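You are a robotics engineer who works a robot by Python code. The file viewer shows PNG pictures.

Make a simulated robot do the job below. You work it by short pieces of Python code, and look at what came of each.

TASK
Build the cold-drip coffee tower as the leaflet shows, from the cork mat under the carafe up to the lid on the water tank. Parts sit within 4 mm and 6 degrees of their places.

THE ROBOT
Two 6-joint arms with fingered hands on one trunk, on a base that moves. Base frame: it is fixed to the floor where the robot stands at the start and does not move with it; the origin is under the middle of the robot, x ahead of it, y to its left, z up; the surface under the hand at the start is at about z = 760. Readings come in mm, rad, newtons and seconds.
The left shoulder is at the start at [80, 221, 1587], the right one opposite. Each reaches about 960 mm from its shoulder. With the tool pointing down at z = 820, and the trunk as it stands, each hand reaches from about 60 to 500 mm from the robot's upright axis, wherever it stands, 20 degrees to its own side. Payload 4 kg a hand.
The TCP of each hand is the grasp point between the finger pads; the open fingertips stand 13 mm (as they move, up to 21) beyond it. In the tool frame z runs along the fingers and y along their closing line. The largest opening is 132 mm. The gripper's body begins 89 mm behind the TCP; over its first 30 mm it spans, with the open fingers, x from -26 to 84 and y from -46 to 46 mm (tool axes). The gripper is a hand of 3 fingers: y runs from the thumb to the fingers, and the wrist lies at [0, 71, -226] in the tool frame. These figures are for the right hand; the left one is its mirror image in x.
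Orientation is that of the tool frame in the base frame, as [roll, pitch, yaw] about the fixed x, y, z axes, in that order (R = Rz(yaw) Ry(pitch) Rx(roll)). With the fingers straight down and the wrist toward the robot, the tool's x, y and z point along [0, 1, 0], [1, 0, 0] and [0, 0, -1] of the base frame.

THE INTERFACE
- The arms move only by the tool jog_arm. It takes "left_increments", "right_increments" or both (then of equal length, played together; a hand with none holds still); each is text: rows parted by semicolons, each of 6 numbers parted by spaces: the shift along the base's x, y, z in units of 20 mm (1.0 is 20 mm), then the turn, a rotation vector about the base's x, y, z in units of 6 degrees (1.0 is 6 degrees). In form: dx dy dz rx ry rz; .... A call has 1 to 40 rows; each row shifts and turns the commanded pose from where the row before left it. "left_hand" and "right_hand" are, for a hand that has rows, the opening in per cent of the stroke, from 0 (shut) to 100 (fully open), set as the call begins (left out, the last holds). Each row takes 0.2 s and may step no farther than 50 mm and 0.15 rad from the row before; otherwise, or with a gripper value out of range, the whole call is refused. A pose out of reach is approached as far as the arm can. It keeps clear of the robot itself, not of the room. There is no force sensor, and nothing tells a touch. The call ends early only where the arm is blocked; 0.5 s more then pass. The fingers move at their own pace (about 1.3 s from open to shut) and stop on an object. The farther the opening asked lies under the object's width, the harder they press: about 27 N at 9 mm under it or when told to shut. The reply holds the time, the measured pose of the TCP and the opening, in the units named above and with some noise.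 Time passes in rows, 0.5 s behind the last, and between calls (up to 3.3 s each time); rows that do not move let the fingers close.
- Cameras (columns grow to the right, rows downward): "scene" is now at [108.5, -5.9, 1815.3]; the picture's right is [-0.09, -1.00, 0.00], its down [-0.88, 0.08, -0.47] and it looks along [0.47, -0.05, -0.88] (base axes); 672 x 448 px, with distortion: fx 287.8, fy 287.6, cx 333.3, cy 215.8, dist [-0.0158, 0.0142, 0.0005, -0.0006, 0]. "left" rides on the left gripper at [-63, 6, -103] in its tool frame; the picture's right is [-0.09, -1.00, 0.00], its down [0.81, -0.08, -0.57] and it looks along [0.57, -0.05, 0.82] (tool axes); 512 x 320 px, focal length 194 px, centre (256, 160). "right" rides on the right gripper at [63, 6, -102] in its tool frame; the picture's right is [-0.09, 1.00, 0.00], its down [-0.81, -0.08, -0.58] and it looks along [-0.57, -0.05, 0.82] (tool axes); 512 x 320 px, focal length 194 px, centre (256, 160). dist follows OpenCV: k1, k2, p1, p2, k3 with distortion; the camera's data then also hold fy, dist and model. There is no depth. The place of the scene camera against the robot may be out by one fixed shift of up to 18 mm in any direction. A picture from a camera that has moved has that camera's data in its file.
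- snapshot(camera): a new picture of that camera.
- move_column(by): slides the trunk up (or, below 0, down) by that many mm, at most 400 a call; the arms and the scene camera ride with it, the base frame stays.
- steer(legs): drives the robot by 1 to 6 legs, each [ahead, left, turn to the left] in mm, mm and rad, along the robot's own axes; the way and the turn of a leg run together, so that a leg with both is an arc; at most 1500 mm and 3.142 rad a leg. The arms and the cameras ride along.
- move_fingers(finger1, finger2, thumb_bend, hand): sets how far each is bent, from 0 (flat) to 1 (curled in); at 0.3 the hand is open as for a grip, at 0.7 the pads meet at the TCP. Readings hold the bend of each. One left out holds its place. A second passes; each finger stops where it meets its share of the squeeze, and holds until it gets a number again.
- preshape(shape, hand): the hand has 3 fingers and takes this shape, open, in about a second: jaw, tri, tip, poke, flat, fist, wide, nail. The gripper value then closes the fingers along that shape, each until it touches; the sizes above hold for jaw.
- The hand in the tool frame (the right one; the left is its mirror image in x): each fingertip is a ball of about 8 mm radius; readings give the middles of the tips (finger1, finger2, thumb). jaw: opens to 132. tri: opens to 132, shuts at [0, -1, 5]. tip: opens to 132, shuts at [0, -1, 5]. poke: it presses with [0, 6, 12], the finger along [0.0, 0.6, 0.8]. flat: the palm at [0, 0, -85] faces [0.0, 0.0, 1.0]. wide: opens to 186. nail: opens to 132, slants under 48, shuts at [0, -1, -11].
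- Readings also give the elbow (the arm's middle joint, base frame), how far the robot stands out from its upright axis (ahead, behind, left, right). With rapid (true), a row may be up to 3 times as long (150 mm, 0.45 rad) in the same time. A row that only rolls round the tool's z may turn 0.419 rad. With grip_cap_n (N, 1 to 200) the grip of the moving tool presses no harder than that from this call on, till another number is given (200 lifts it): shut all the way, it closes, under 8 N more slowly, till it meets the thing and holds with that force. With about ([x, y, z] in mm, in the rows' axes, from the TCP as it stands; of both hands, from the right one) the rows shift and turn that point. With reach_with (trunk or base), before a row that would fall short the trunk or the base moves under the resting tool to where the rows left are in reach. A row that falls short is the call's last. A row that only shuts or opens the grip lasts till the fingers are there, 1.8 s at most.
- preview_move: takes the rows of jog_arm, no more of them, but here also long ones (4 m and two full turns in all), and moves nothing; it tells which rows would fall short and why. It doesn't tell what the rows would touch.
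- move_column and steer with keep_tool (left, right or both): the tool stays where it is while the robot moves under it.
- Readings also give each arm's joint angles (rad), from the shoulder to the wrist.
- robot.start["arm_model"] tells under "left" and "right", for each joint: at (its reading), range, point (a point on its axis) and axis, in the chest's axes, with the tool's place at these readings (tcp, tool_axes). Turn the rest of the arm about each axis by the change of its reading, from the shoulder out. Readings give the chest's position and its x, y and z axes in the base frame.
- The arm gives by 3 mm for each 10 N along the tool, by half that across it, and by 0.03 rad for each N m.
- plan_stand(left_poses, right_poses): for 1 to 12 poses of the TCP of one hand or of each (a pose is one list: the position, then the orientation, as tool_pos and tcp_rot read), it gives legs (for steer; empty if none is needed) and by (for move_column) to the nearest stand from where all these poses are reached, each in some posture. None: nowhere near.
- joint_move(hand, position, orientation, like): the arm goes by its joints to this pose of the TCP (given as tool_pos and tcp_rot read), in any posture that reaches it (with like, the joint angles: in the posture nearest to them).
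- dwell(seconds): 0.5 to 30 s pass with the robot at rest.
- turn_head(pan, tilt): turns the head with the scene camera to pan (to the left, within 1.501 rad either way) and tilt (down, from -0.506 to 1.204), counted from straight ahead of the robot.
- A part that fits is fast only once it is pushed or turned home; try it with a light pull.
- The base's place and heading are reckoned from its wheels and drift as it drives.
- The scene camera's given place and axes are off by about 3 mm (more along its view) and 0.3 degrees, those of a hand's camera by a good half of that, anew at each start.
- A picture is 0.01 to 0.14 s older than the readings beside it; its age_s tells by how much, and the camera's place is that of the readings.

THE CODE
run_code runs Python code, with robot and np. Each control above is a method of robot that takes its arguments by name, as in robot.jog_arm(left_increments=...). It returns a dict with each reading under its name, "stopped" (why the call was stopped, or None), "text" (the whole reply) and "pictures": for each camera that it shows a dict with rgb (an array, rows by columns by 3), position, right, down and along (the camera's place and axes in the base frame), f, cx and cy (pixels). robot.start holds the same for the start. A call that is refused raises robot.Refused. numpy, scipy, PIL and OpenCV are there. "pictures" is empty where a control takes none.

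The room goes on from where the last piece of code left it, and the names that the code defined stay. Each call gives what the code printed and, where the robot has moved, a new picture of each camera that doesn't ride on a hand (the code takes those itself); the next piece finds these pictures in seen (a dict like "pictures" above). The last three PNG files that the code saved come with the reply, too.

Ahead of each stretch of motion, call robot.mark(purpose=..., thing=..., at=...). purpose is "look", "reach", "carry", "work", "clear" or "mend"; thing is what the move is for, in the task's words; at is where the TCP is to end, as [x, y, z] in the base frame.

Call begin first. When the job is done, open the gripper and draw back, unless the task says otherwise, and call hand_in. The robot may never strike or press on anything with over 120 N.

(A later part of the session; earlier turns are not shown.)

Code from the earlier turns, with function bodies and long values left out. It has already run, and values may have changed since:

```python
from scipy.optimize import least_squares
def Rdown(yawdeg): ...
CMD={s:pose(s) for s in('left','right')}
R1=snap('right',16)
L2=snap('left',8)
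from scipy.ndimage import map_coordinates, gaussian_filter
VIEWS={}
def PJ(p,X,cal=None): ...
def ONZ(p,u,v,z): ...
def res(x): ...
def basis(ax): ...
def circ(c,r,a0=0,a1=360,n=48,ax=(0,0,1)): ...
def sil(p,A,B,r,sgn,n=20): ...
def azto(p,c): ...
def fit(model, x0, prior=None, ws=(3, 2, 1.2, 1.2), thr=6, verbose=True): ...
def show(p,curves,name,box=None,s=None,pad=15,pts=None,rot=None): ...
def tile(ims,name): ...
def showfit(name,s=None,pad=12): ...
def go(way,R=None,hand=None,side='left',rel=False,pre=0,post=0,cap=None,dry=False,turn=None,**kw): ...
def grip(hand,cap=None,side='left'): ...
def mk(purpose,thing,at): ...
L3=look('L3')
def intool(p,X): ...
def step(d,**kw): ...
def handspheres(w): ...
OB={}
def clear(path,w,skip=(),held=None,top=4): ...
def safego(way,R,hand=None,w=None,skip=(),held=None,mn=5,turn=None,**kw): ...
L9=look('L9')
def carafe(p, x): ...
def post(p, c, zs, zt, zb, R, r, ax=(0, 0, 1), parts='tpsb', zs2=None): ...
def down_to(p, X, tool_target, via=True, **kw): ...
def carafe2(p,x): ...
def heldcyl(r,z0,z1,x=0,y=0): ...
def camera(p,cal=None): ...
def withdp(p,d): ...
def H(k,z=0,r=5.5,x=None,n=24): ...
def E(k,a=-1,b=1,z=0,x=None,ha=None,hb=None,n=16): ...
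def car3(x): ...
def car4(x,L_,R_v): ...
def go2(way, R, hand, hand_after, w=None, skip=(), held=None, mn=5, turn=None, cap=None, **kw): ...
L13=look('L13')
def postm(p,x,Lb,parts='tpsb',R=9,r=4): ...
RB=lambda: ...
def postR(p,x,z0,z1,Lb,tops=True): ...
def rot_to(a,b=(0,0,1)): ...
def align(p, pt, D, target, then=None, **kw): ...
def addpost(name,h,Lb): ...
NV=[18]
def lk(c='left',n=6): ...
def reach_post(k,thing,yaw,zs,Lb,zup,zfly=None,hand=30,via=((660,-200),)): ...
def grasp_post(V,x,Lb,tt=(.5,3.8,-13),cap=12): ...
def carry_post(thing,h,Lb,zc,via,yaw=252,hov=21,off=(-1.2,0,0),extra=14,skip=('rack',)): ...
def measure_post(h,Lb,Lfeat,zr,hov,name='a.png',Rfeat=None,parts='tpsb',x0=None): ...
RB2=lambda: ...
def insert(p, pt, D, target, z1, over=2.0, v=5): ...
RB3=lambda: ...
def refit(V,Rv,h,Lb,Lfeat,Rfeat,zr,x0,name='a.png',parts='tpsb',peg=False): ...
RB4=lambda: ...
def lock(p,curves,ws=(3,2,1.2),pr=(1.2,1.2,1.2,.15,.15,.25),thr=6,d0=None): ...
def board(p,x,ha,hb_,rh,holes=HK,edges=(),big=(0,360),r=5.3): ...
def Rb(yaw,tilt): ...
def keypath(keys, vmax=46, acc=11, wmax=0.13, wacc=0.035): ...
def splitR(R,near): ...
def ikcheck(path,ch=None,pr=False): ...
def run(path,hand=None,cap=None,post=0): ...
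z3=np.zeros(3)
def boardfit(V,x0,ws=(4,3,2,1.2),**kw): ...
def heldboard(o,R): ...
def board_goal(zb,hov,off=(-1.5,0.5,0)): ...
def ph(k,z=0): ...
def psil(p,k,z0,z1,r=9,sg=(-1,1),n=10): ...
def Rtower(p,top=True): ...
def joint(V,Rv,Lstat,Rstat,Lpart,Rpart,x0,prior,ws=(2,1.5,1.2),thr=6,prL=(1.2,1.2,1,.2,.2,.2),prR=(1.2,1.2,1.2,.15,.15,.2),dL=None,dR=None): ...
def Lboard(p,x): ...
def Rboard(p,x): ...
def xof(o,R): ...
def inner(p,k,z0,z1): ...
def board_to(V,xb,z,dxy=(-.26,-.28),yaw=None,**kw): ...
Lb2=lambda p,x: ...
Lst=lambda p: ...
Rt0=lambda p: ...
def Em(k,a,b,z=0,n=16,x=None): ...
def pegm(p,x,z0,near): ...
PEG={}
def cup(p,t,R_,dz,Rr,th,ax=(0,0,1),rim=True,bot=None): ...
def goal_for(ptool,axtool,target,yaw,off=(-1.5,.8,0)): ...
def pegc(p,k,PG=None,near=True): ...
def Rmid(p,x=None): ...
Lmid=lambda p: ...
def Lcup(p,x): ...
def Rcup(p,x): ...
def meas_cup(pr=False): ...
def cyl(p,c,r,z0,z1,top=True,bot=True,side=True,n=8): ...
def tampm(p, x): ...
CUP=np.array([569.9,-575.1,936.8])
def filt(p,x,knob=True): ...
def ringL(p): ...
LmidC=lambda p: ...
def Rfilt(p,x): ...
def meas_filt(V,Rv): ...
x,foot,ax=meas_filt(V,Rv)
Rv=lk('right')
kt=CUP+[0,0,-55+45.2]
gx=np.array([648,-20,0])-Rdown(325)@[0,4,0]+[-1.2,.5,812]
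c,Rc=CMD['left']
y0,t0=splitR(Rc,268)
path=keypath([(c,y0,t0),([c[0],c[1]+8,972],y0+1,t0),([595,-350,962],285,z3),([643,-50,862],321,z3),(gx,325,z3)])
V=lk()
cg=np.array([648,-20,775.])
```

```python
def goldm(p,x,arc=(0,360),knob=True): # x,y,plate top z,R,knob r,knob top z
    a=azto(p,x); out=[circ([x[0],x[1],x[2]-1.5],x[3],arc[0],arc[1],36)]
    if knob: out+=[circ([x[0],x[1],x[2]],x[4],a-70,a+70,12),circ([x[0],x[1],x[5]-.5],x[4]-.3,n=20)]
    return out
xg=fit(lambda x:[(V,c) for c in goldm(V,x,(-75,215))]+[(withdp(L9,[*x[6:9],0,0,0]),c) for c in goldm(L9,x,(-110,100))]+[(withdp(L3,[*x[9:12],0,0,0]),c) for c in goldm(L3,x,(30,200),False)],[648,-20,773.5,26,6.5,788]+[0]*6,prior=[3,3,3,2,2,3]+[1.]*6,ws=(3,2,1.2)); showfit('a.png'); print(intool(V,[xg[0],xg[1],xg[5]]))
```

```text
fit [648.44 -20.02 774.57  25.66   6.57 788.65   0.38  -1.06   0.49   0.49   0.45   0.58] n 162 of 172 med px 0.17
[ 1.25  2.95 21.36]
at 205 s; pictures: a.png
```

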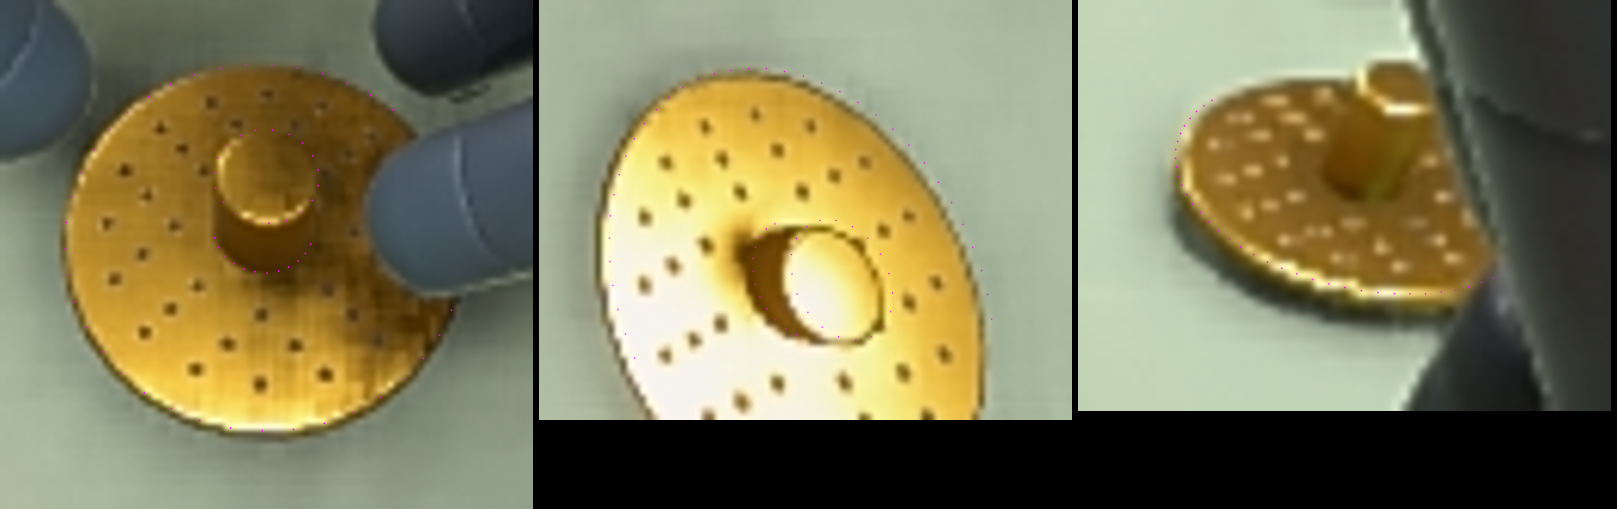

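```python
down_to(V,[xg[0],xg[1],xg[5]],[.4,3.8,-.3],vmax=8)
grip(0,cap=10)
def gold(p,x):
    ax=np.array([x[3]/50,x[4]/50,1]); ax/=np.linalg.norm(ax); t=np.array(x[:3]); a=azto(p,t)
    return [circ(t-ax*15.6,25.66,a-70,a+40,24,ax),circ(t-ax*15.6,25.66,a+165,a+225,12,ax),circ(t-ax*.5,6.3,a+90,a+270,12,ax),circ(t-ax*.5,6.3,a-70,a+20,6,ax)]
OB.pop('gold'); mk('carry','brass drip plate',[570,-575,954])
step([0,0,18],vmax=9,acc=6)
V=lk(); x=fit(lambda x:[(V,c) for c in gold(V,x)],[*(V['tcp']+V['tR']@[.4,4.3,-.3]),0,0],prior=[3,3,1,3,3],ws=(3,2,1.2)); ax=np.array([x[3]/50,x[4]/50,1])
HELD={'top':intool(V,x[:3]),'ax':ax/np.linalg.norm(ax)@V['tR']}; print(HELD); show(V,gold(V,x),'a.png',pad=30,s=6)
```

```text
d [  1.2    0.03 -21.66]
4 rows left pos [651.15 -16.49 788.34] err [ 0.86 -0.3  -1.99] rot [-0.45  0.01 -0.54] read-cam [0.45 0.09 0.56] w 29.6 q [-0.04  0.02  1.71 -0.58 -1.34 -2.13]
left pos [651.06 -16.48 788.44] err [ 0.76 -0.29 -1.9 ] rot [-0.45  0.01 -0.53] read-cam [0.44 0.18 0.66] w 2.4 q [-0.04  0.02  1.71 -0.58 -1.34 -2.13]
[[-12.2, 11.9, 5.1], [11.4, 4.8, 4.4], [1.1, -7.7, 3.0]]
4 rows left pos [652.33 -17.68 806.76] err [ 2.04 -1.48 -1.58] rot [-0.43 -0.02 -0.67] read-cam [ 0.17  1.78 -0.06] w 3.2 q [-0.04  0.02  1.76 -0.57 -1.39 -2.15]
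fit [650.47 -22.1  805.39  -1.36  -1.3 ] n 44 of 54 med px 0.19
{'top': array([1.06, 4.67, 1.4 ]), 'ax': array([-0.  ,  0.04, -1.  ])}
at 210 s; pictures: scene, a.png
```

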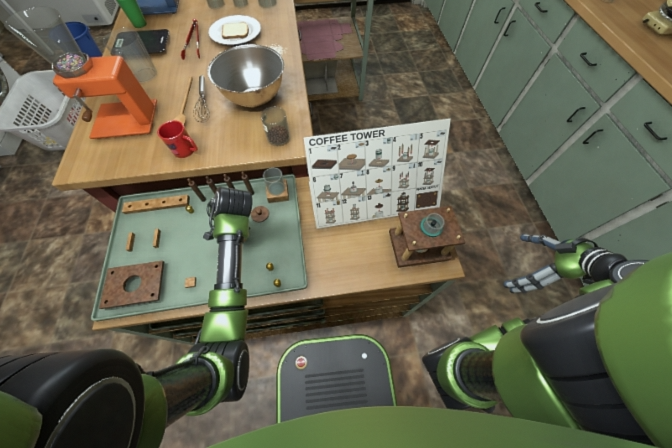

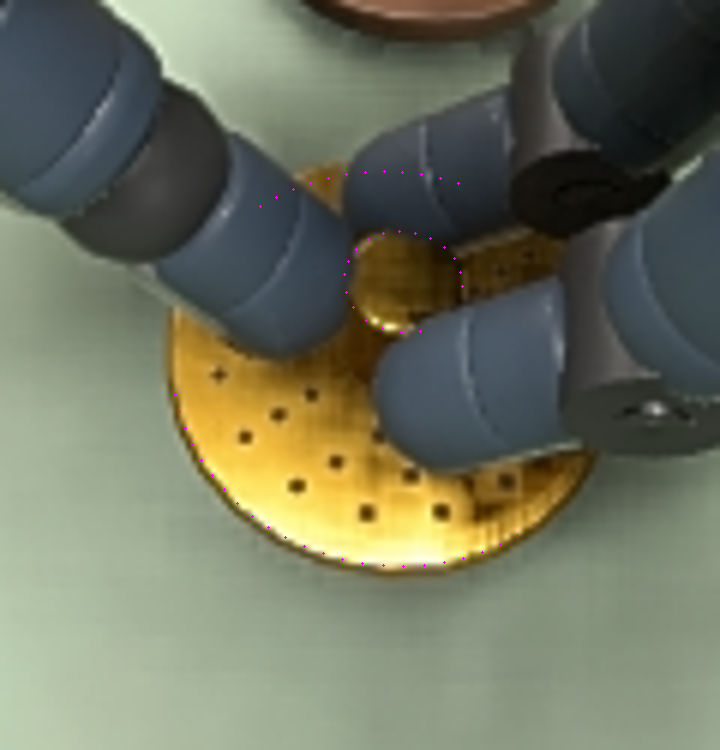

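```python
def gold(p,x):
    ax=np.array([x[3]/50,x[4]/50,1]); ax/=np.linalg.norm(ax); t=np.array(x[:3]); a=azto(p,t)
    return [(circ(t-ax*17,25.66,a-85,a+50,30,ax)),circ(t-ax*.3,6.5,a+90,a+270,12,ax)]
fitpol=lambda cs,p:[(p,cs[0],POL)]+[(p,c) for c in cs[1:]]
for POL in (1,-1):
    x=fit(lambda x:fitpol(gold(V,x),V),[*(V['tcp']+V['tR']@[0,4.6,0]),0,-1],prior=[3,3,1,3,3],ws=(2,1.5,1.2)); print(POL,intool(V,x[:3]),np.array([x[3]/50,x[4]/50,1])@V['tR'])
axn=np.array([0,.05,-1.]); axn/=np.linalg.norm(axn); HELD={'top':np.array([0,4.7,0.]),'ax':axn}
g,y1,t1=goal_for(HELD['top']-HELD['ax']*21,HELD['ax'],CUP+[0,0,8],268,off=(-1.2,.6,1.2))
c,Rc=CMD['left']; y0,t0=splitR(Rc,325)
path=keypath([(c,y0,t0),([c[0]-6,c[1]-22,850],y0-3,t0),([595,-280,962],293,t1),([g[0],g[1]+25,984],y1+2,t1),(g,y1,t1)],vmax=40,acc=8)
ikcheck(path); assert clear(path,5,held=heldcyl(26,14,21,0,4))>4
run(path)
V=lk(); Rv=lk('right'); tile([show(V,[],None,box=(150,70,362,300),s=4),show(Rv,[],None,box=(205,160,305,260),s=9)],'a.png')
```

```text
fit [650.12 -21.93 805.56  -4.3    0.06] n 42 of 42 med px 0.09
1 [0.68 4.74 1.23] [-0.07  0.06 -1.  ]
fit [649.3  -21.62 806.98  -2.62  -2.79] n 42 of 42 med px 0.11
-1 [-0.16  4.97 -0.19] [-0.01  0.08 -1.  ]
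rows 22 max err 0.0 at 15 min j4 1.28 min j6 -1.82 j7 -2.34..-2.15 max dq 0.1
clear [('cupT', 8.0, 22), ('lid', 43.5, 0), ('mid', 44.3, 22), ('pBL', 49.9, 17)]
22 rows left pos [ 574.65 -575.43  963.64] err [ 1.26 -0.77 -3.12] rot [ 0.19  0.51 -0.28] read-cam [0.35 0.53 1.06] w 1.2 q [-1.05  0.67  1.28 -0.53 -1.58 -2.24]
at 215 s; pictures: scene, a.png
```

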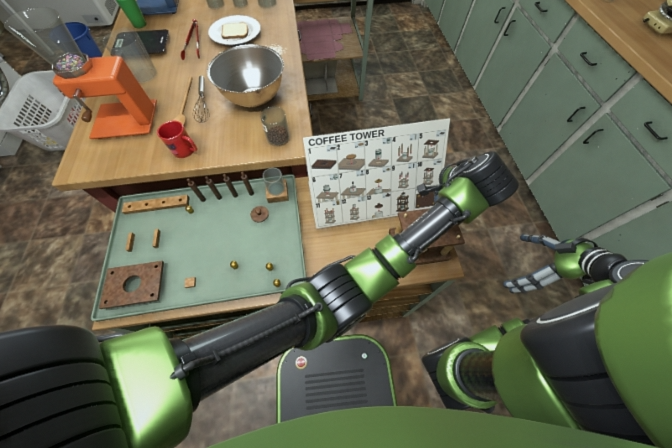

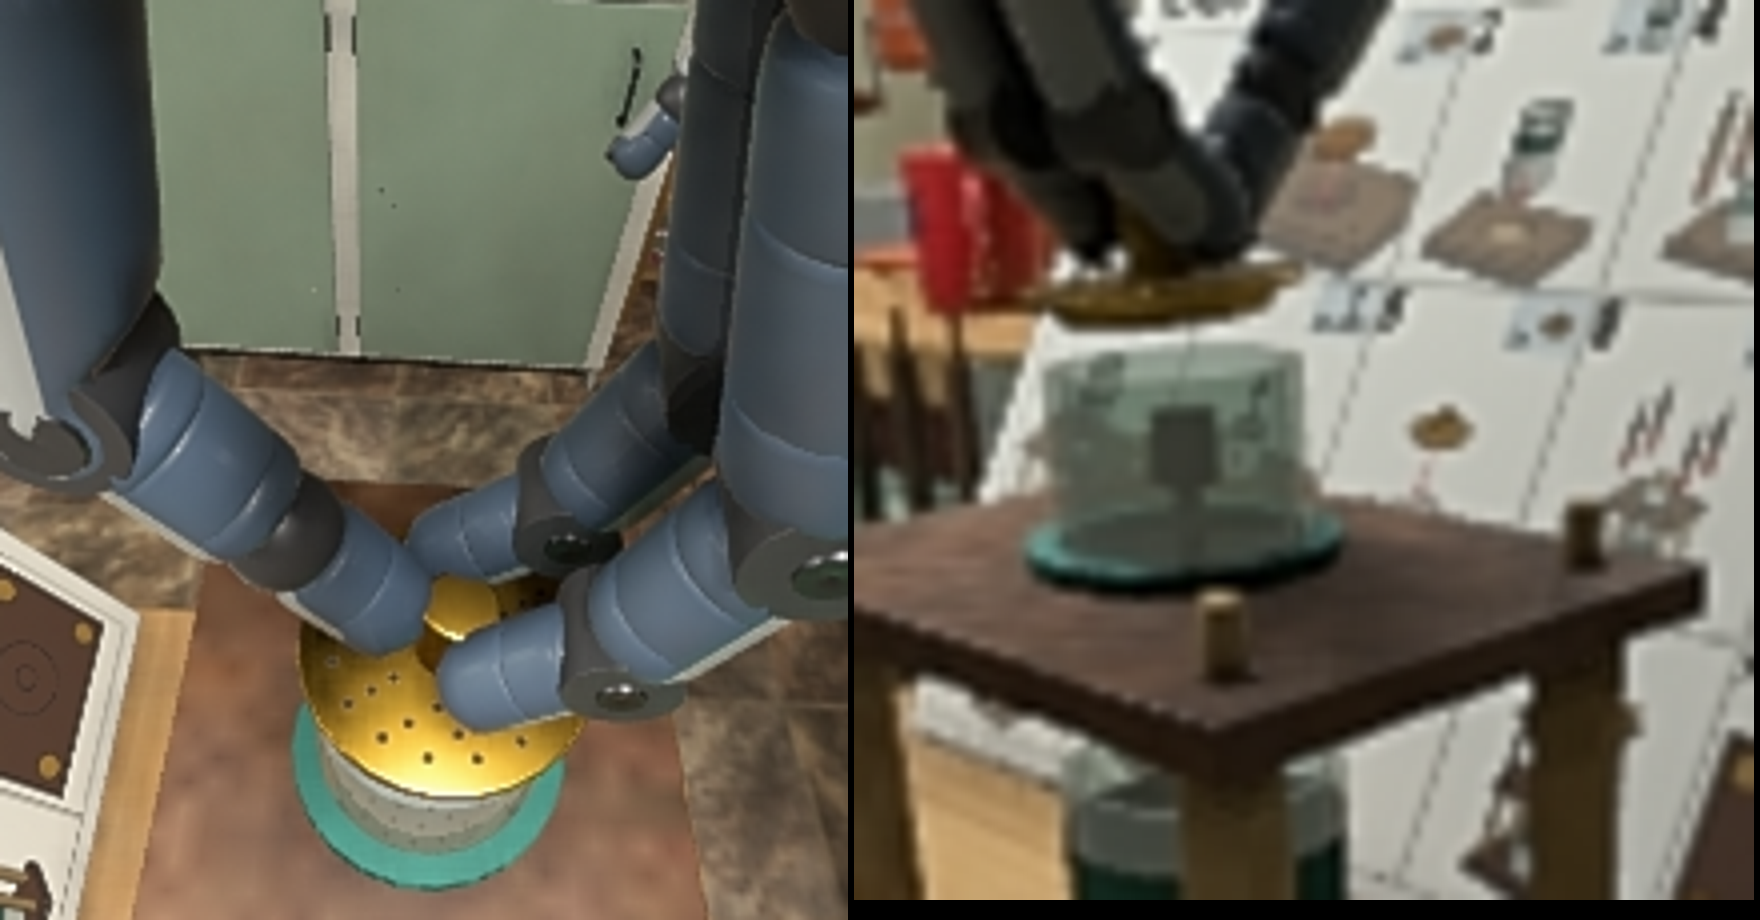

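```python
def gax(x): ax=np.array([x[3]/50,x[4]/50,1]); return ax/np.linalg.norm(ax)
def Lgold(p,x):
    ax=gax(x); t=np.array(x[:3]); a=azto(p,t)
    return [circ(t-ax*15.6,25.66,a-95,a+60,30,ax),circ(t-ax*.3,6.5,a+100,a+260,12,ax),circ(t-ax*.3,6.5,a-80,a-10,5,ax)]
def Rgold(p,x):
    ax=gax(x); t=np.array(x[:3]); a=azto(p,t)
    return [circ(t-ax*x[5],x[6],a-85,a+85,24,ax)]+[sil(p,t-ax*(x[5]-.8),t-ax*(x[5]-2.5),x[6],s_,3) for s_ in(-1,1)]+[circ(t-ax*14,25.5,a+105,a+130,5,ax)]
ringL=lambda p:[circ(CUP-[0,0,31],30,azto(p,CUP)-70,azto(p,CUP)+70,20)]
def meas_gold(V,Rv,x0=None):
    lock(V,LmidC(V),ws=(4,3,2,1.2),pr=(1.5,1.5,1,.2,.2,.2)); lock(Rv,Rmid(Rv)+Rt0(Rv),ws=(2,1.5,1.2))
    a_=V['tR']@HELD['ax']; x=fit(lambda x:[(V,c) for c in Lgold(V,x)],[*(V['tcp']+V['tR']@HELD['top']),a_[0]*50,a_[1]*50],prior=[3,3,1.5,3,3],ws=(3,2,1.2))
    x=joint(V,Rv,LmidC,lambda p:Rmid(p)+Rt0(p),Lgold,Rgold,[*x,21,20],[3,3,2,4,4,.6,.6],dL=V['dp'],dR=Rv['dp'],ws=(2,1.5,1.2))
    ax=gax(x); foot=x[:3]-ax*x[5]; print('plug-rim',foot-CUP,'lean',np.degrees(ax[:2]),'tool',intool(V,x[:3]),ax@V['tR'])
    tile([show(V,ringL(V)+Lgold(V,x),None,s=6,pad=10),show(Rv,Rgold(Rv,x)+[circ(CUP,24),circ(x[:3]-ax*15.5,25.6,ax=ax),circ(CUP-[0,0,31],30)],None,s=16,pad=10)],'a.png')
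    return x,foot,ax
x,foot,ax=meas_gold(V,Rv)
```

```text
fit [-0.02 -0.59  2.57  0.54  0.32  0.09] n 107 of 108 med px 0.13
fit [ 0.89 -0.55 -0.34 -0.01 -0.09  0.03] n 167 of 175 med px 0.17
fit [ 568.27 -576.85  961.33   -4.81   -3.09] n 45 of 47 med px 0.25
fit [   0.32   -0.95    2.58    0.67    0.42    0.1     0.93   -0.72   -0.45   -0.01   -0.12    0.05  568.66 -577.52  960.52   -4.11   -6.08   20.87   20.96] n 346 of 365 med px 0.17
plug-rim [0.46 0.09 3.07] lean [-4.66 -6.89] tool [2.63 5.21 5.33] [ 0.11  0.14 -0.98]
at 215 s; pictures: a.png
```

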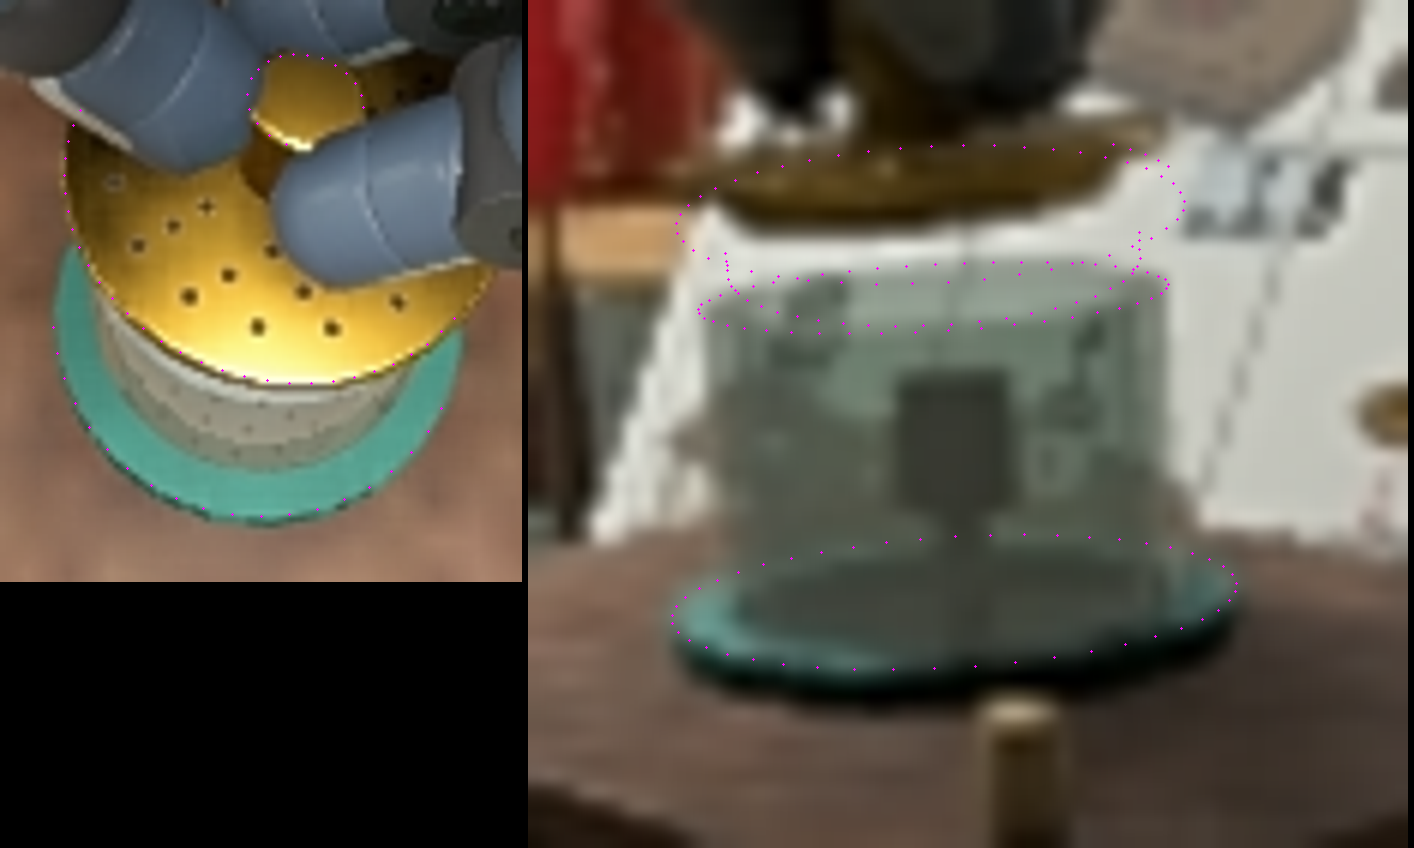

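```python
def Rgold(p,x):
    ax=gax(x); t=np.array(x[:3]); a=azto(p,t)
    return [circ(t-ax*x[5],x[6],a-75,a+75,24,ax)]+[sil(p,t-ax*(x[5]-1),t-ax*(x[5]-2.5),x[6],s_,3) for s_ in(-1,1)]+[circ(t-ax*14,25.5,a+110,a+135,5,ax),sil(p,t-ax*12.5,t-ax*10.5,6.5,-1,3)]
def meas_gold(V,Rv,x0):
    lock(V,LmidC(V),ws=(4,3,2,1.2),pr=(1.5,1.5,1,.15,.15,.2)); lock(Rv,Rmid(Rv)+Rt0(Rv),ws=(2,1.5,1.2))
    x=fit(lambda x:[(V,c) for c in Lgold(V,x)],x0,prior=[3,3,.5,2,2],ws=(3,2,1.2))
    x=joint(V,Rv,LmidC,lambda p:Rmid(p)+Rt0(p),Lgold,Rgold,[*x,21,20],[3,3,2,4,4,.6,.6],dL=V['dp'],dR=Rv['dp'],ws=(1.5,1.5,1.2))
    ax=gax(x); foot=x[:3]-ax*x[5]; print('plug-rim',foot-CUP,'lean',np.degrees(ax[:2]),'tool',intool(V,x[:3]),ax@V['tR'])
    tile([show(V,ringL(V)+Lgold(V,x),None,s=6,pad=10),show(Rv,Rgold(Rv,x)+[circ(CUP,24),circ(x[:3]-ax*15.5,25.6,ax=ax,n=16),circ(CUP-[0,0,31],30)],None,s=16,pad=10)],'a.png')
    return x,foot,ax
x,foot,ax=meas_gold(V,Rv,[568.5,-573.5,966,-1,4])
```

```text
fit [-0.08 -0.72  2.54  0.59  0.29  0.09] n 106 of 108 med px 0.11
fit [ 0.89 -0.55 -0.34 -0.01 -0.09  0.03] n 167 of 175 med px 0.17
fit [ 568.25 -576.99  961.09   -4.85   -3.49] n 45 of 47 med px 0.2
fit [   0.98   -1.65    2.63    0.91    0.64    0.11    0.7    -0.76   -0.5    -0.01   -0.16    0.05  568.79 -577.77  960.07   -4.19   -5.46   21.01   19.48] n 347 of 368 med px 0.19
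plug-rim [ 0.63 -0.4   2.46] lean [-4.76 -6.2 ] tool [2.65 5.33 5.61] [ 0.09  0.15 -0.98]
at 215 s; pictures: a.png
```

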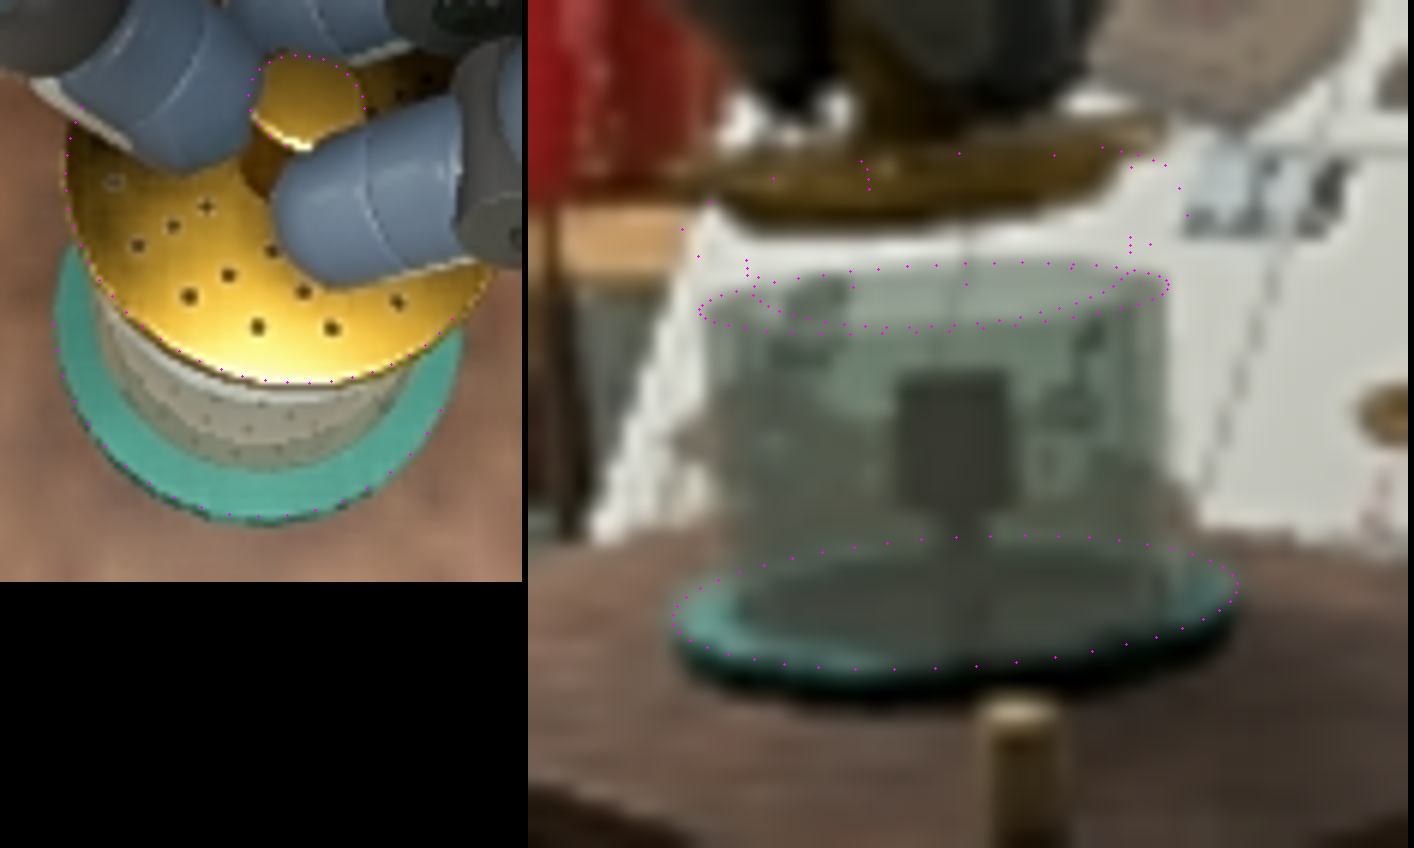

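```python
from scipy.ndimage import minimum_filter
Vg=VIEWS['L%d'%(NV[0]-3)]; print(Vg['name'],Vg['tcp'])
def dots(p,c,r0,r1,z,ax=(0,0,1)):
    g=p['rgb'][:,:,0]; d=gaussian_filter(g,.7)-gaussian_filter(g,1.8); m=(d==minimum_filter(d,5))&(d<-9); out=[]
    for v,u in zip(*np.nonzero(m)):
        if not(3<u<508 and 3<v<316): continue
        w=np.clip(-d[v-1:v+2,u-1:u+2],0,None)**2; uu=u+(w.sum(0)@[-1,0,1])/w.sum(); vv=v+(w.sum(1)@[-1,0,1])/w.sum()
        X=ONZ(p,uu,vv,z); rr_=np.hypot(*(X-c)[:2])
        if r0<rr_<r1: out.append((uu,vv,*(X-c)[:2],rr_))
    return np.array(out)
D0=dots(Vg,np.array([xg[0],xg[1],xg[2]]),9,23,xg[2]); D1=dots(V,np.array([569,-575,951.]),8,23,951)
print(np.c_[D0[:,2:],np.degrees(np.arctan2(D0[:,3],D0[:,2]))].round(1)); print(np.c_[D1,np.degrees(np.arctan2(D1[:,3],D1[:,2]))].round(1))
tile([show(Vg,[np.array([ONZ(Vg,*d[:2],770) for d in D0])],None,s=8,pad=10),show(V,[np.array([ONZ(V,*d[:2],951) for d in D1])],None,s=8,pad=10)],'a.png')
```

```text
L87 [649.12 -16.73 809.99]
[[ -17.5   11.    20.7  147.8]
 [ -22.7   -0.9   22.7 -177.8]
 [ -20.4    3.7   20.7  169.8]
 [ -12.1   16.7   20.6  125.9]
 [ -15.6    5.    16.3  162.3]
 [ -20.1   -4.    20.5 -168.7]
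 [ -11.3   11.9   16.4  133.5]
 [  -5.    19.9   20.5  104.1]
 [ -20.3   -8.5   22.  -157.3]
 [ -10.2    6.5   12.1  147.7]
 [ -15.8   -3.3   16.1 -168.3]
 [  -4.    15.7   16.2  104.1]
 [ -15.2   -7.5   17.  -153.7]
 [ -11.5   -2.3   11.7 -168.5]
 [  -3.    11.4   11.7  104.9]
 [   3.    20.    20.2   81.6]
 [   4.3   15.4   16.    74.6]
 [   5.7   10.    11.5   60.5]
 [  10.3   17.3   20.1   59.4]
 [  11.2   11.1   15.7   44.7]
 [   1.5  -10.4   10.5  -81.6]
 [  10.6    2.6   10.9   13.9]
 [  15.9   11.9   19.9   36.8]
 [  15.     3.7   15.5   13.9]
 [  13.5   -1.    13.6   -4.3]
 [  19.2    4.8   19.8   14.1]
 [  14.6   -4.5   15.3  -17. ]
 [  19.4   -3.2   19.7   -9.3]
 [  16.6  -10.6   19.7  -32.6]]
[[ 242.2  109.7   -4.4   19.4   19.9  102.9]
 [ 254.5  110.     3.4   19.9   20.2   80.4]
 [ 231.2  114.   -11.5   16.    19.7  125.7]
 [ 265.9  115.    10.8   17.2   20.3   57.8]
 [ 247.   115.7   -1.3   15.7   15.7   94.6]
 [ 242.   117.4   -4.4   14.2   14.9  107.3]
 [ 237.1  118.1   -7.7   13.5   15.5  119.6]
 [ 259.4  118.6    6.8   14.4   16.    64.6]
 [ 232.1  119.9  -10.9   12.    16.2  132.3]
 [ 229.   120.9  -13.    11.1   17.1  139.5]
 [ 224.   122.3  -16.4    9.9   19.1  148.9]
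 [ 219.   123.2  -19.7    8.9   21.6  155.8]
 [ 252.   122.7    2.2   11.2   11.4   79. ]
 [ 274.4  123.5   16.9   11.9   20.6   35.2]
 [ 250.8  127.     1.5    8.     8.2   79.2]
 [ 268.5  126.8   13.3    9.3   16.2   34.9]
 [ 263.   130.     9.8    6.6   11.9   33.9]
 [ 220.   133.9  -19.4    1.1   19.5  176.9]
 [ 265.1  137.1   11.6    1.5   11.7    7.5]
 [ 219.6  138.   -19.9   -2.2   20.  -173.8]
 [ 277.9  144.2   21.    -3.2   21.2   -8.6]
 [ 235.6  145.7   -8.6   -7.3   11.3 -139.9]
 [ 230.6  148.2  -12.2   -9.6   15.5 -141.7]
 [ 226.9  149.   -14.9  -10.5   18.2 -144.7]
 [ 255.3  148.9    5.5   -8.5   10.1  -57. ]
 [ 224.1  149.9  -17.   -11.6   20.5 -145.7]
 [ 237.5  152.1   -7.2  -12.5   14.4 -120. ]
 [ 231.   154.   -12.   -14.5   18.9 -129.5]
 [ 253.2  155.3    4.3  -14.    14.6  -72.9]
 [ 239.8  156.2   -5.5  -15.8   16.7 -109.2]
 [ 237.1  157.2   -7.5  -16.8   18.4 -114. ]]
at 215 s; pictures: a.png
```

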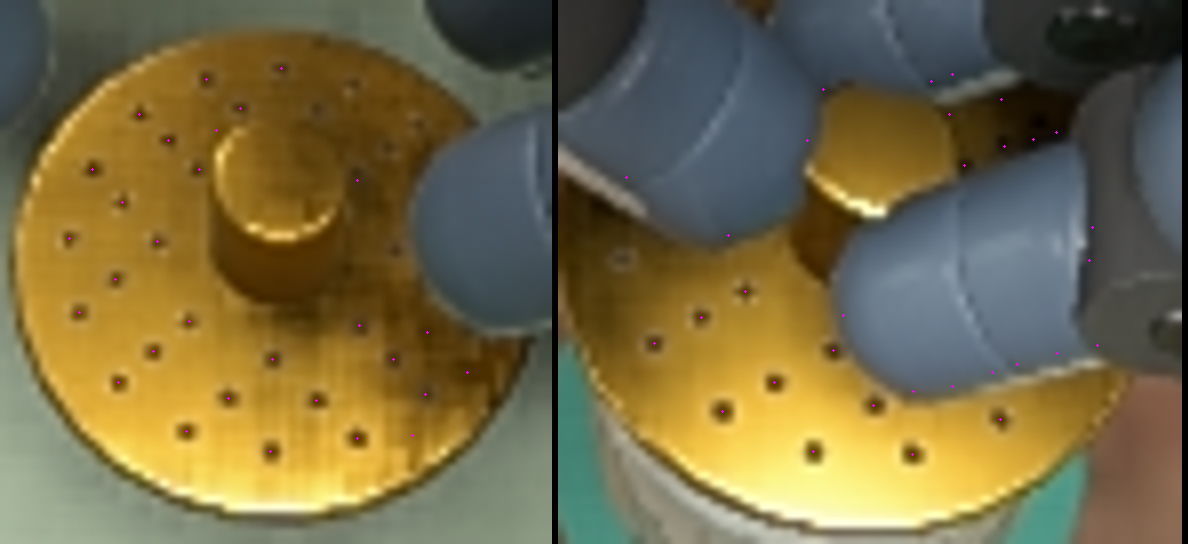

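```python
GD=[(20.2,67.5,242.2,109.7),(20.2,45,254.5,110.),(20.2,90,231.2,114.),(20.2,22.5,265.9,115.),(20.2,0,274.4,123.5),(15.9,60,247.,115.7),(15.9,30,259.4,118.6),(15.9,0,268.5,126.8),(11.5,45,252.,122.7),(11.5,0,263.,130.),(11.5,180,235.6,145.7),(15.9,180,230.6,148.2)]
def gpts(x):
    ax=gax(x); a,b,_=basis(ax); return np.array([np.array(x[:3])-ax*14+r_*(np.cos(np.radians(t+x[5]))*a+np.sin(np.radians(t+x[5]))*b) for r_,t,_,_ in GD])
uvg=np.array([g_[2:] for g_ in GD])
s_=least_squares(lambda x:np.r_[(PJ(V,gpts(x))-uvg).ravel()/.2],[569,-575,965,0,0,35],loss='soft_l1'); xq=s_.x; ax=gax(xq)
print(xq,np.abs(s_.fun).mean()*.2,'plug-rim',xq[:3]-ax*21-CUP,'lean',np.degrees(ax[:2]),'tool',intool(V,xq[:3]),ax@V['tR'])
lock(V,LmidC(V),ws=(4,3,2,1.2),pr=(1.5,1.5,1,.1,.1,.15)); lock(Rv,Rmid(Rv)+Rt0(Rv),ws=(2,1.5,1.2))
s_=least_squares(lambda x:np.r_[(PJ(V,gpts(x))-uvg).ravel()/.2],xq,loss='soft_l1'); xq=s_.x; ax=gax(xq)
print(xq,'plug-rim',xq[:3]-ax*21-CUP,'lean',np.degrees(ax[:2]))
tile([show(V,[gpts(xq),circ(xq[:3],6.5,ax=ax,n=20),circ(xq[:3]-ax*14,25.6,ax=ax)]+ringL(V),None,s=6,pad=10),show(Rv,[circ(xq[:3]-ax*21,20,ax=ax),circ(xq[:3]-ax*15.5,25.6,ax=ax,n=24),circ(CUP,24),circ(CUP-[0,0,31],30)],None,s=16,pad=10)],'a.png')
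```

```text
[ 569.44 -575.04  965.18   -0.54    0.38   36.87] 0.06278531995082778 plug-rim [-0.23 -0.1   7.38] lean [-0.62  0.44] tool [-0.19  5.14  0.53] [-0.03  0.08 -1.  ]
fit [ 0.05 -0.9   2.6   0.65  0.33  0.09] n 106 of 108 med px 0.13
fit [ 0.89 -0.55 -0.34 -0.01 -0.09  0.03] n 167 of 175 med px 0.17
[ 569.05 -574.77  965.37   -0.81    0.61   36.85] plug-rim [-0.51  0.08  7.58] lean [-0.93  0.7 ]
at 215 s; pictures: a.png
```

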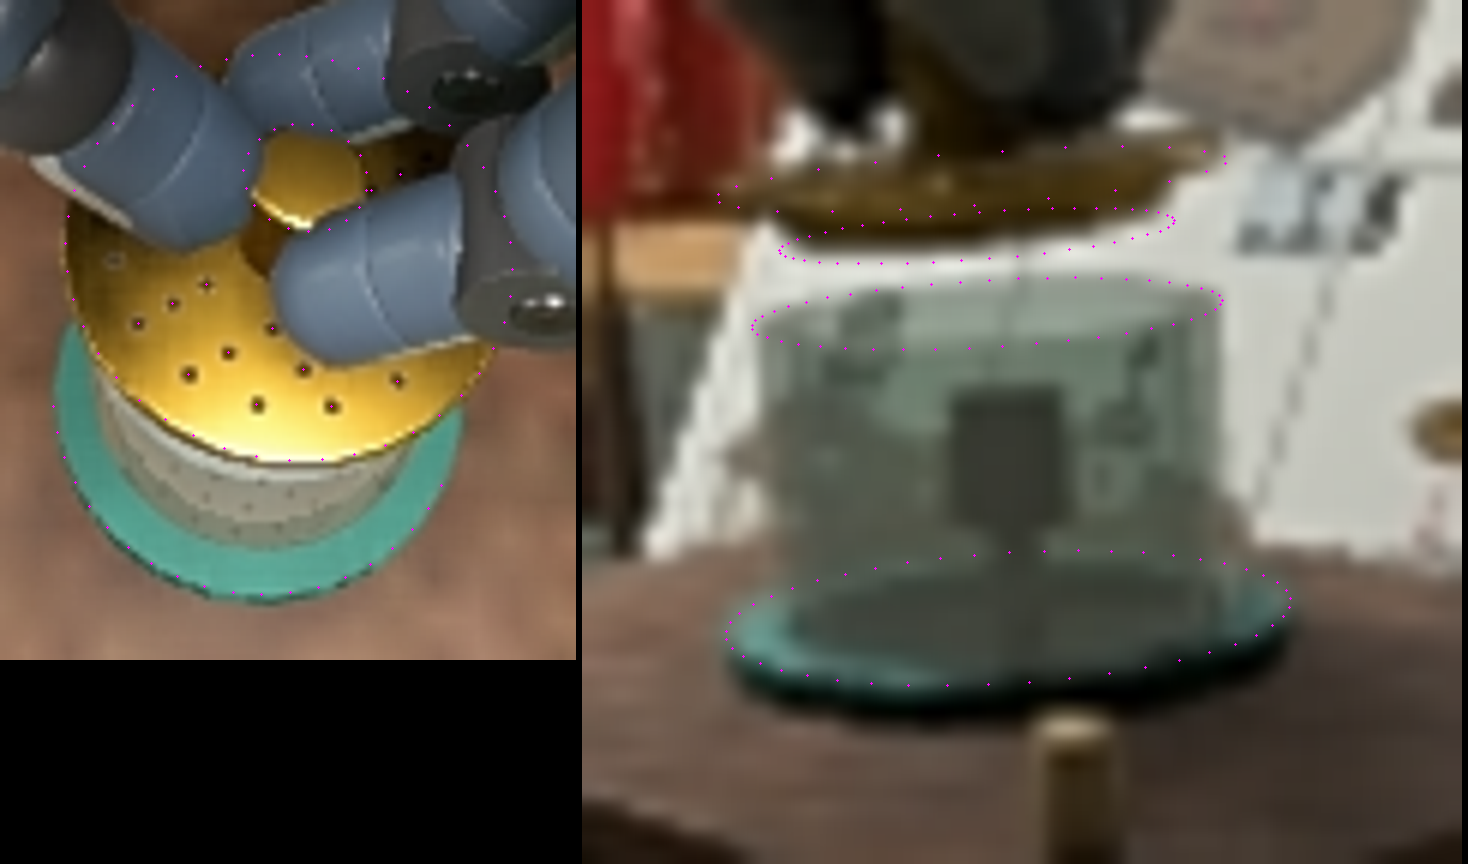

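```python
c=CMD['left'][0]
go([c+[.6,-.4,-4],c+[.6,-.4,-13.6]],rel=True,vmax=4,acc=3,blend=1)
mk('clear','brass drip plate',CMD['left'][0]); grip(30)
V=lk(); Rv=lk('right'); lock(V,LmidC(V),ws=(4,3,2,1.2),pr=(1.5,1.5,1,.15,.15,.2)); lock(Rv,Rmid(Rv)+Rt0(Rv),ws=(2,1.5,1.2))
gt=CUP+[0,0,3]
tile([show(V,[circ(gt+[0,0,14],6.5,n=20),circ(gt-[0,0,1.5],25.6)],None,s=7,pad=20),show(Rv,[circ(gt-[0,0,1.5],25.6,n=24),circ(gt+[0,0,14],6.5,n=8),circ(CUP-[0,0,31],30)],None,s=14,pad=10)],'a.png')
```

```text
5 rows left pos [ 576.03 -576.82  951.89] err [ 2.04 -1.75 -1.27] rot [ 0.15  0.53 -0.16] read-cam [-0.43  0.32  0.21] w 1.3 q [-1.05  0.67  1.25 -0.53 -1.55 -2.22]
left pos [ 575.42 -577.93  950.6 ] err [ 1.43 -2.87 -2.56] rot [ 0.13  0.48 -0.34] read-cam [-0.22  1.13  0.1 ] w 44.2 q [-1.05  0.66  1.25 -0.53 -1.55 -2.22]
[[-12.2, 28.2, 6.3], [11.8, 27.6, 4.7], [0.2, -32.2, 3.0]]
fit [-0.45  2.02  1.11  0.06  0.79  0.13] n 103 of 108 med px 0.19
fit [ 1.19 -0.58 -2.95  0.22 -0.36  0.18] n 162 of 175 med px 0.2
at 218 s; pictures: scene, a.png
```

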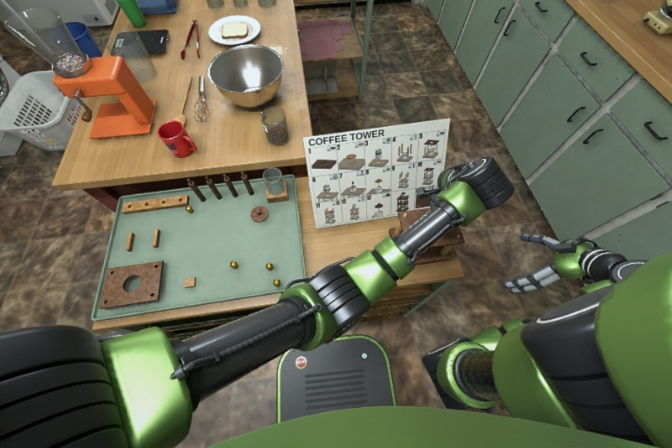

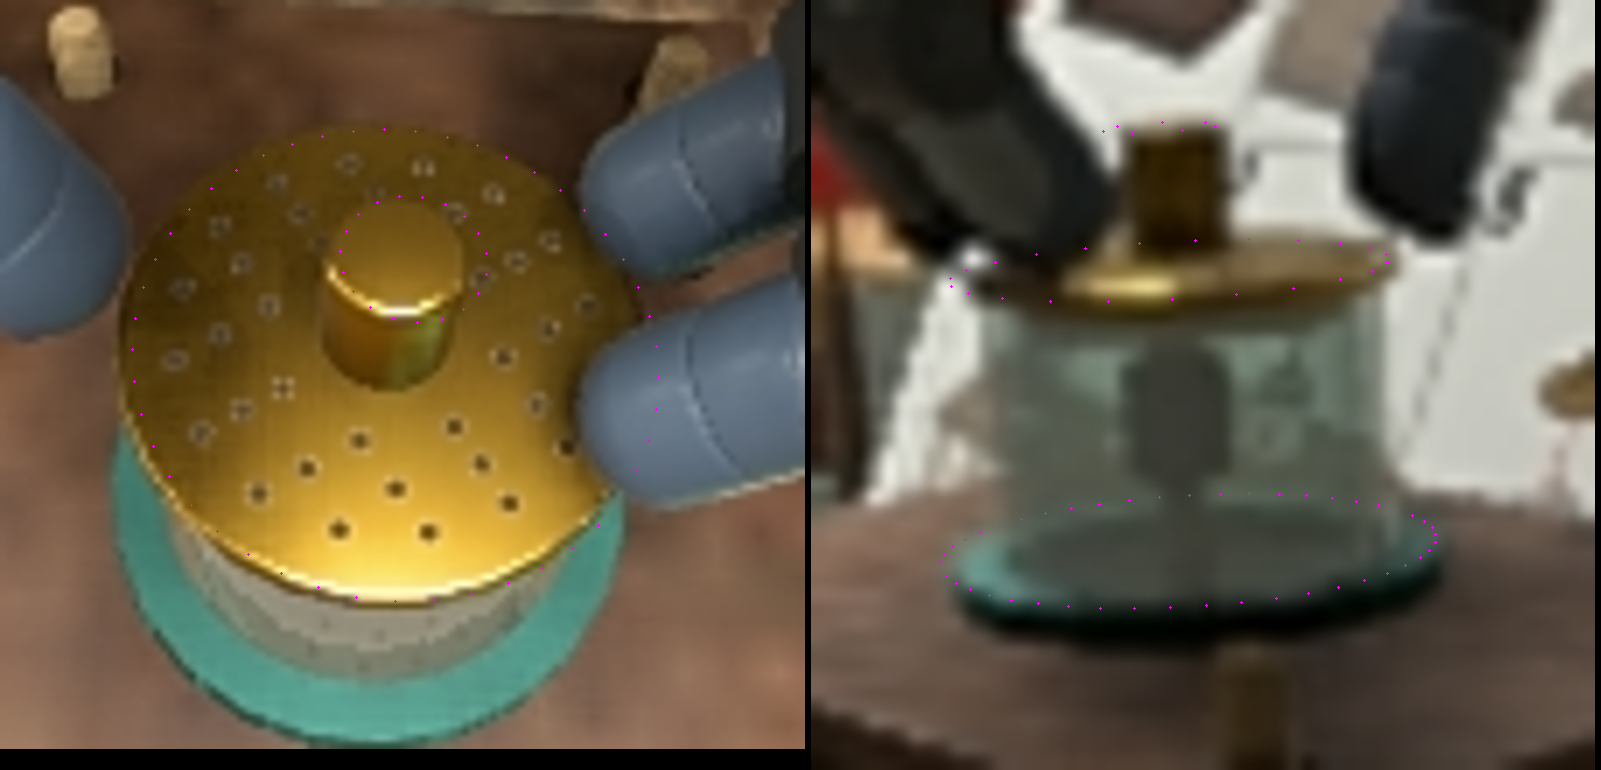

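```python
OB['goldT']=[(CUP[0]+1,CUP[1],26,CUP[2],CUP[2]+3),(CUP[0]+1,CUP[1],6.5,CUP[2],CUP[2]+17)]
DB=97.3
for k,xy in {'D1':(808.6,121.5),'D2':(811.5,66.6),'D3':(814.6,11.8),'D4':(817.5,-43.1)}.items(): OB[k]=[(*xy,9,767,864.3),(*xy,4,864.3,886)]
def reach_dark(k,thing,yaw,zup,skip=('mid',),mn=3):
    t=OB[k][0]; R=Rdown(yaw); gx=np.array([t[0],t[1],884.3])-R@[0,3.8,0]+[-1.5,0,1]
    c,Rc=CMD['left']; y0,t0=splitR(Rc,260)
    path=keypath([(c,y0,t0),([c[0],c[1]+2,zup],y0,t0),([c[0]*.6+260,c[1]+200,zup+12],y0+(yaw-y0)*.3,z3),([gx[0]-8,gx[1]-14,925],yaw-1.5,z3),(gx,yaw,z3)])
    ikcheck(path); assert clear(path,40,skip=skip)>mn
    mk('reach',thing,gx-[0,0,33]); run(path,hand=30)
    V=lk(); x=fit(lambda x:postm(V,x,DB),[t[0],t[1],864.3],prior=[5,5,1],ws=(5,3,2,1.2)); print('in tool',intool(V,x)); show(V,[m[1] for m in fit.last[0]],'a.png',pad=50,s=4)
    return V,x
V,x=reach_dark('D4','dark post 1',312,985,skip=('mid','goldT'))
```

```text
rows 21 max err 0.0 at 13 min j4 1.27 min j6 -1.79 j7 -2.49..-2.23 max dq 0.12
clear [('cupT', 5.1, 0), ('D4', 15.6, 21), ('D3', 28.8, 21), ('tank', 28.8, 21)]
21 rows left pos [820.23 -40.49 882.19] err [ 1.4   0.07 -3.11] rot [-0.44  0.3  -0.41] read-cam [ 0.17 -0.31  0.21] w 40.3 q [-0.05  0.48  1.36 -0.48 -1.33 -2.37]
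fit [819.26 -43.68 863.04] n 82 of 90 med px 0.12
in tool [ 1.7   2.66 19.19]
at 223 s; pictures: scene, a.png
```

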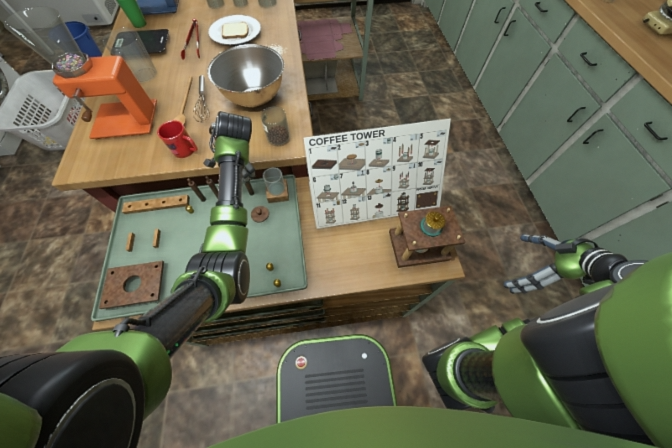

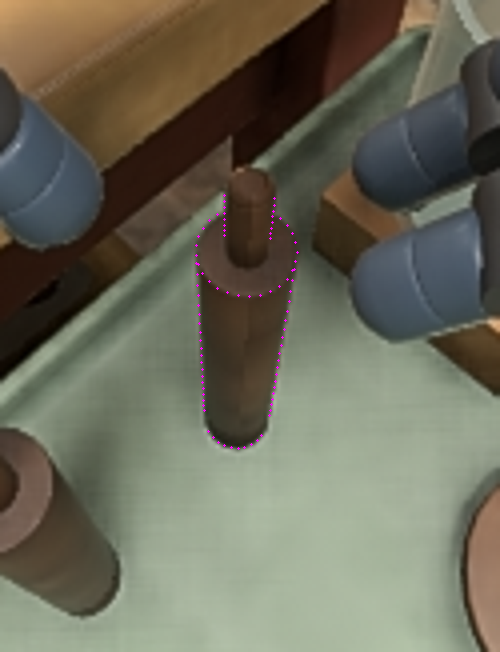

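```python
grasp_post(V,x,DB,tt=(0,3.5,-13))
```

```text
d [  1.59  -0.96 -32.19]
5 rows left pos [822.48 -43.51 851.28] err [ 2.07 -1.99 -1.83] rot [-0.41  0.29 -0.37] read-cam [-0.18  1.51  0.52] w 40.3 q [-0.06  0.47  1.27 -0.49 -1.25 -2.32]
left pos [822.49 -43.55 851.2 ] err [ 2.08 -2.03 -1.91] rot [-0.43  0.27 -0.38] read-cam [-0.19  1.55  0.5 ] w 7.6 q [-0.06  0.47  1.27 -0.49 -1.25 -2.32]
[[-11.6, 14.6, 6.2], [12.1, 10.9, 4.8], [0.7, -11.9, 4.8]]
fit [820.76 -44.8  864.01   0.22  -0.48] n 79 of 90 med px 0.14
in tool {'top': array([ -0.18,   2.23, -12.79]), 'ax': array([ 0.01,  0.01, -1.  ])} lean [ 0.13 -0.27]
at 226 s; pictures: scene, a.png
```

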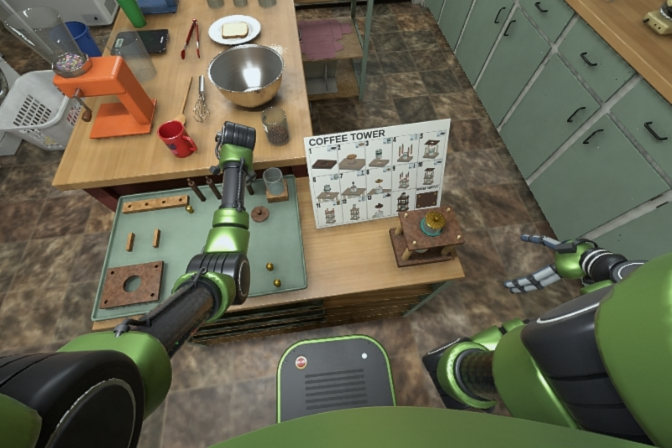

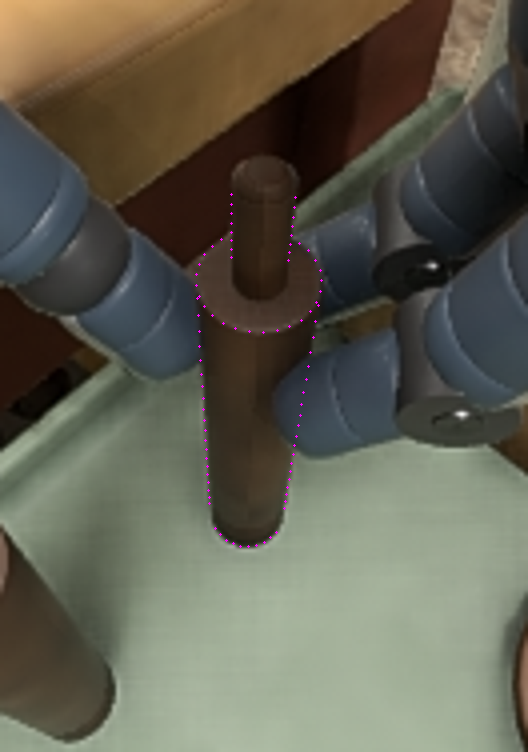

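```python
def carry_dark(k,key,thing,vias,hov=20,yaw=252,off=(-1.3,.8,1.5),axn=None):
    OB.pop(k,None); axn=NATD if axn is None else axn; grip_pt=HELD['top']-HELD['ax']*17.5; HELD['ax']=axn; HELD['top']=grip_pt+axn*17.5
    g,y1,t1=goal_for(HELD['top']-axn*DB,axn,PEG[key]+[0,0,hov],yaw,off); c,Rc=CMD['left']; y0,t0=splitR(Rc,312)
    keys=[(c,y0,t0),([c[0]-2,c[1],c[2]+30],y0,t0)]
    n=len(vias)
    for i,v in enumerate(vias): keys.append((v,y0+(y1-y0)*(i+1)/(n+.7),t1))
    keys+=[([g[0]+(vias[-1][0]-g[0])*.06,g[1]+(vias[-1][1]-g[1])*.06,g[2]+20],y1+.5,t1),(g,y1,t1)]
    path=keypath(keys,vmax=44,acc=9)
    held=np.array([[*(HELD['top']-axn*s_),9] for s_ in np.linspace(9,DB-9,10)])
    ikcheck(path); assert clear(path,9,held=held)>5
    mk('carry',thing,g-[0,0,hov]); run(path)
NATD=np.array([.005,.04,-1.]); NATD/=np.linalg.norm(NATD)
carry_dark('D4','BL','dark post 1',[[690,-170,1000]])
V=lk(); Rv=lk('right'); tile([show(V,[],None,box=(130,20,402,290),s=3),show(Rv,[],None,box=(200,160,320,280),s=7)],'a.png')
```

```text
rows 22 max err 0.0 at 7 min j4 1.27 min j6 -1.72 j7 -2.85..-2.32 max dq 0.11
clear [('pBL', 9.5, 22), ('tank', 18.3, 0), ('mid', 21.5, 22), ('D3', 24.6, 0)]
22 rows left pos [ 610.63 -512.13 1004.23] err [ 0.62 -1.47 -2.19] rot [-0.09  0.55 -0.36] read-cam [1.17 0.23 1.17] w 6.9 q [-0.92  0.58  1.56 -0.34 -1.57 -2.64]
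at 231 s; pictures: scene, a.png
```

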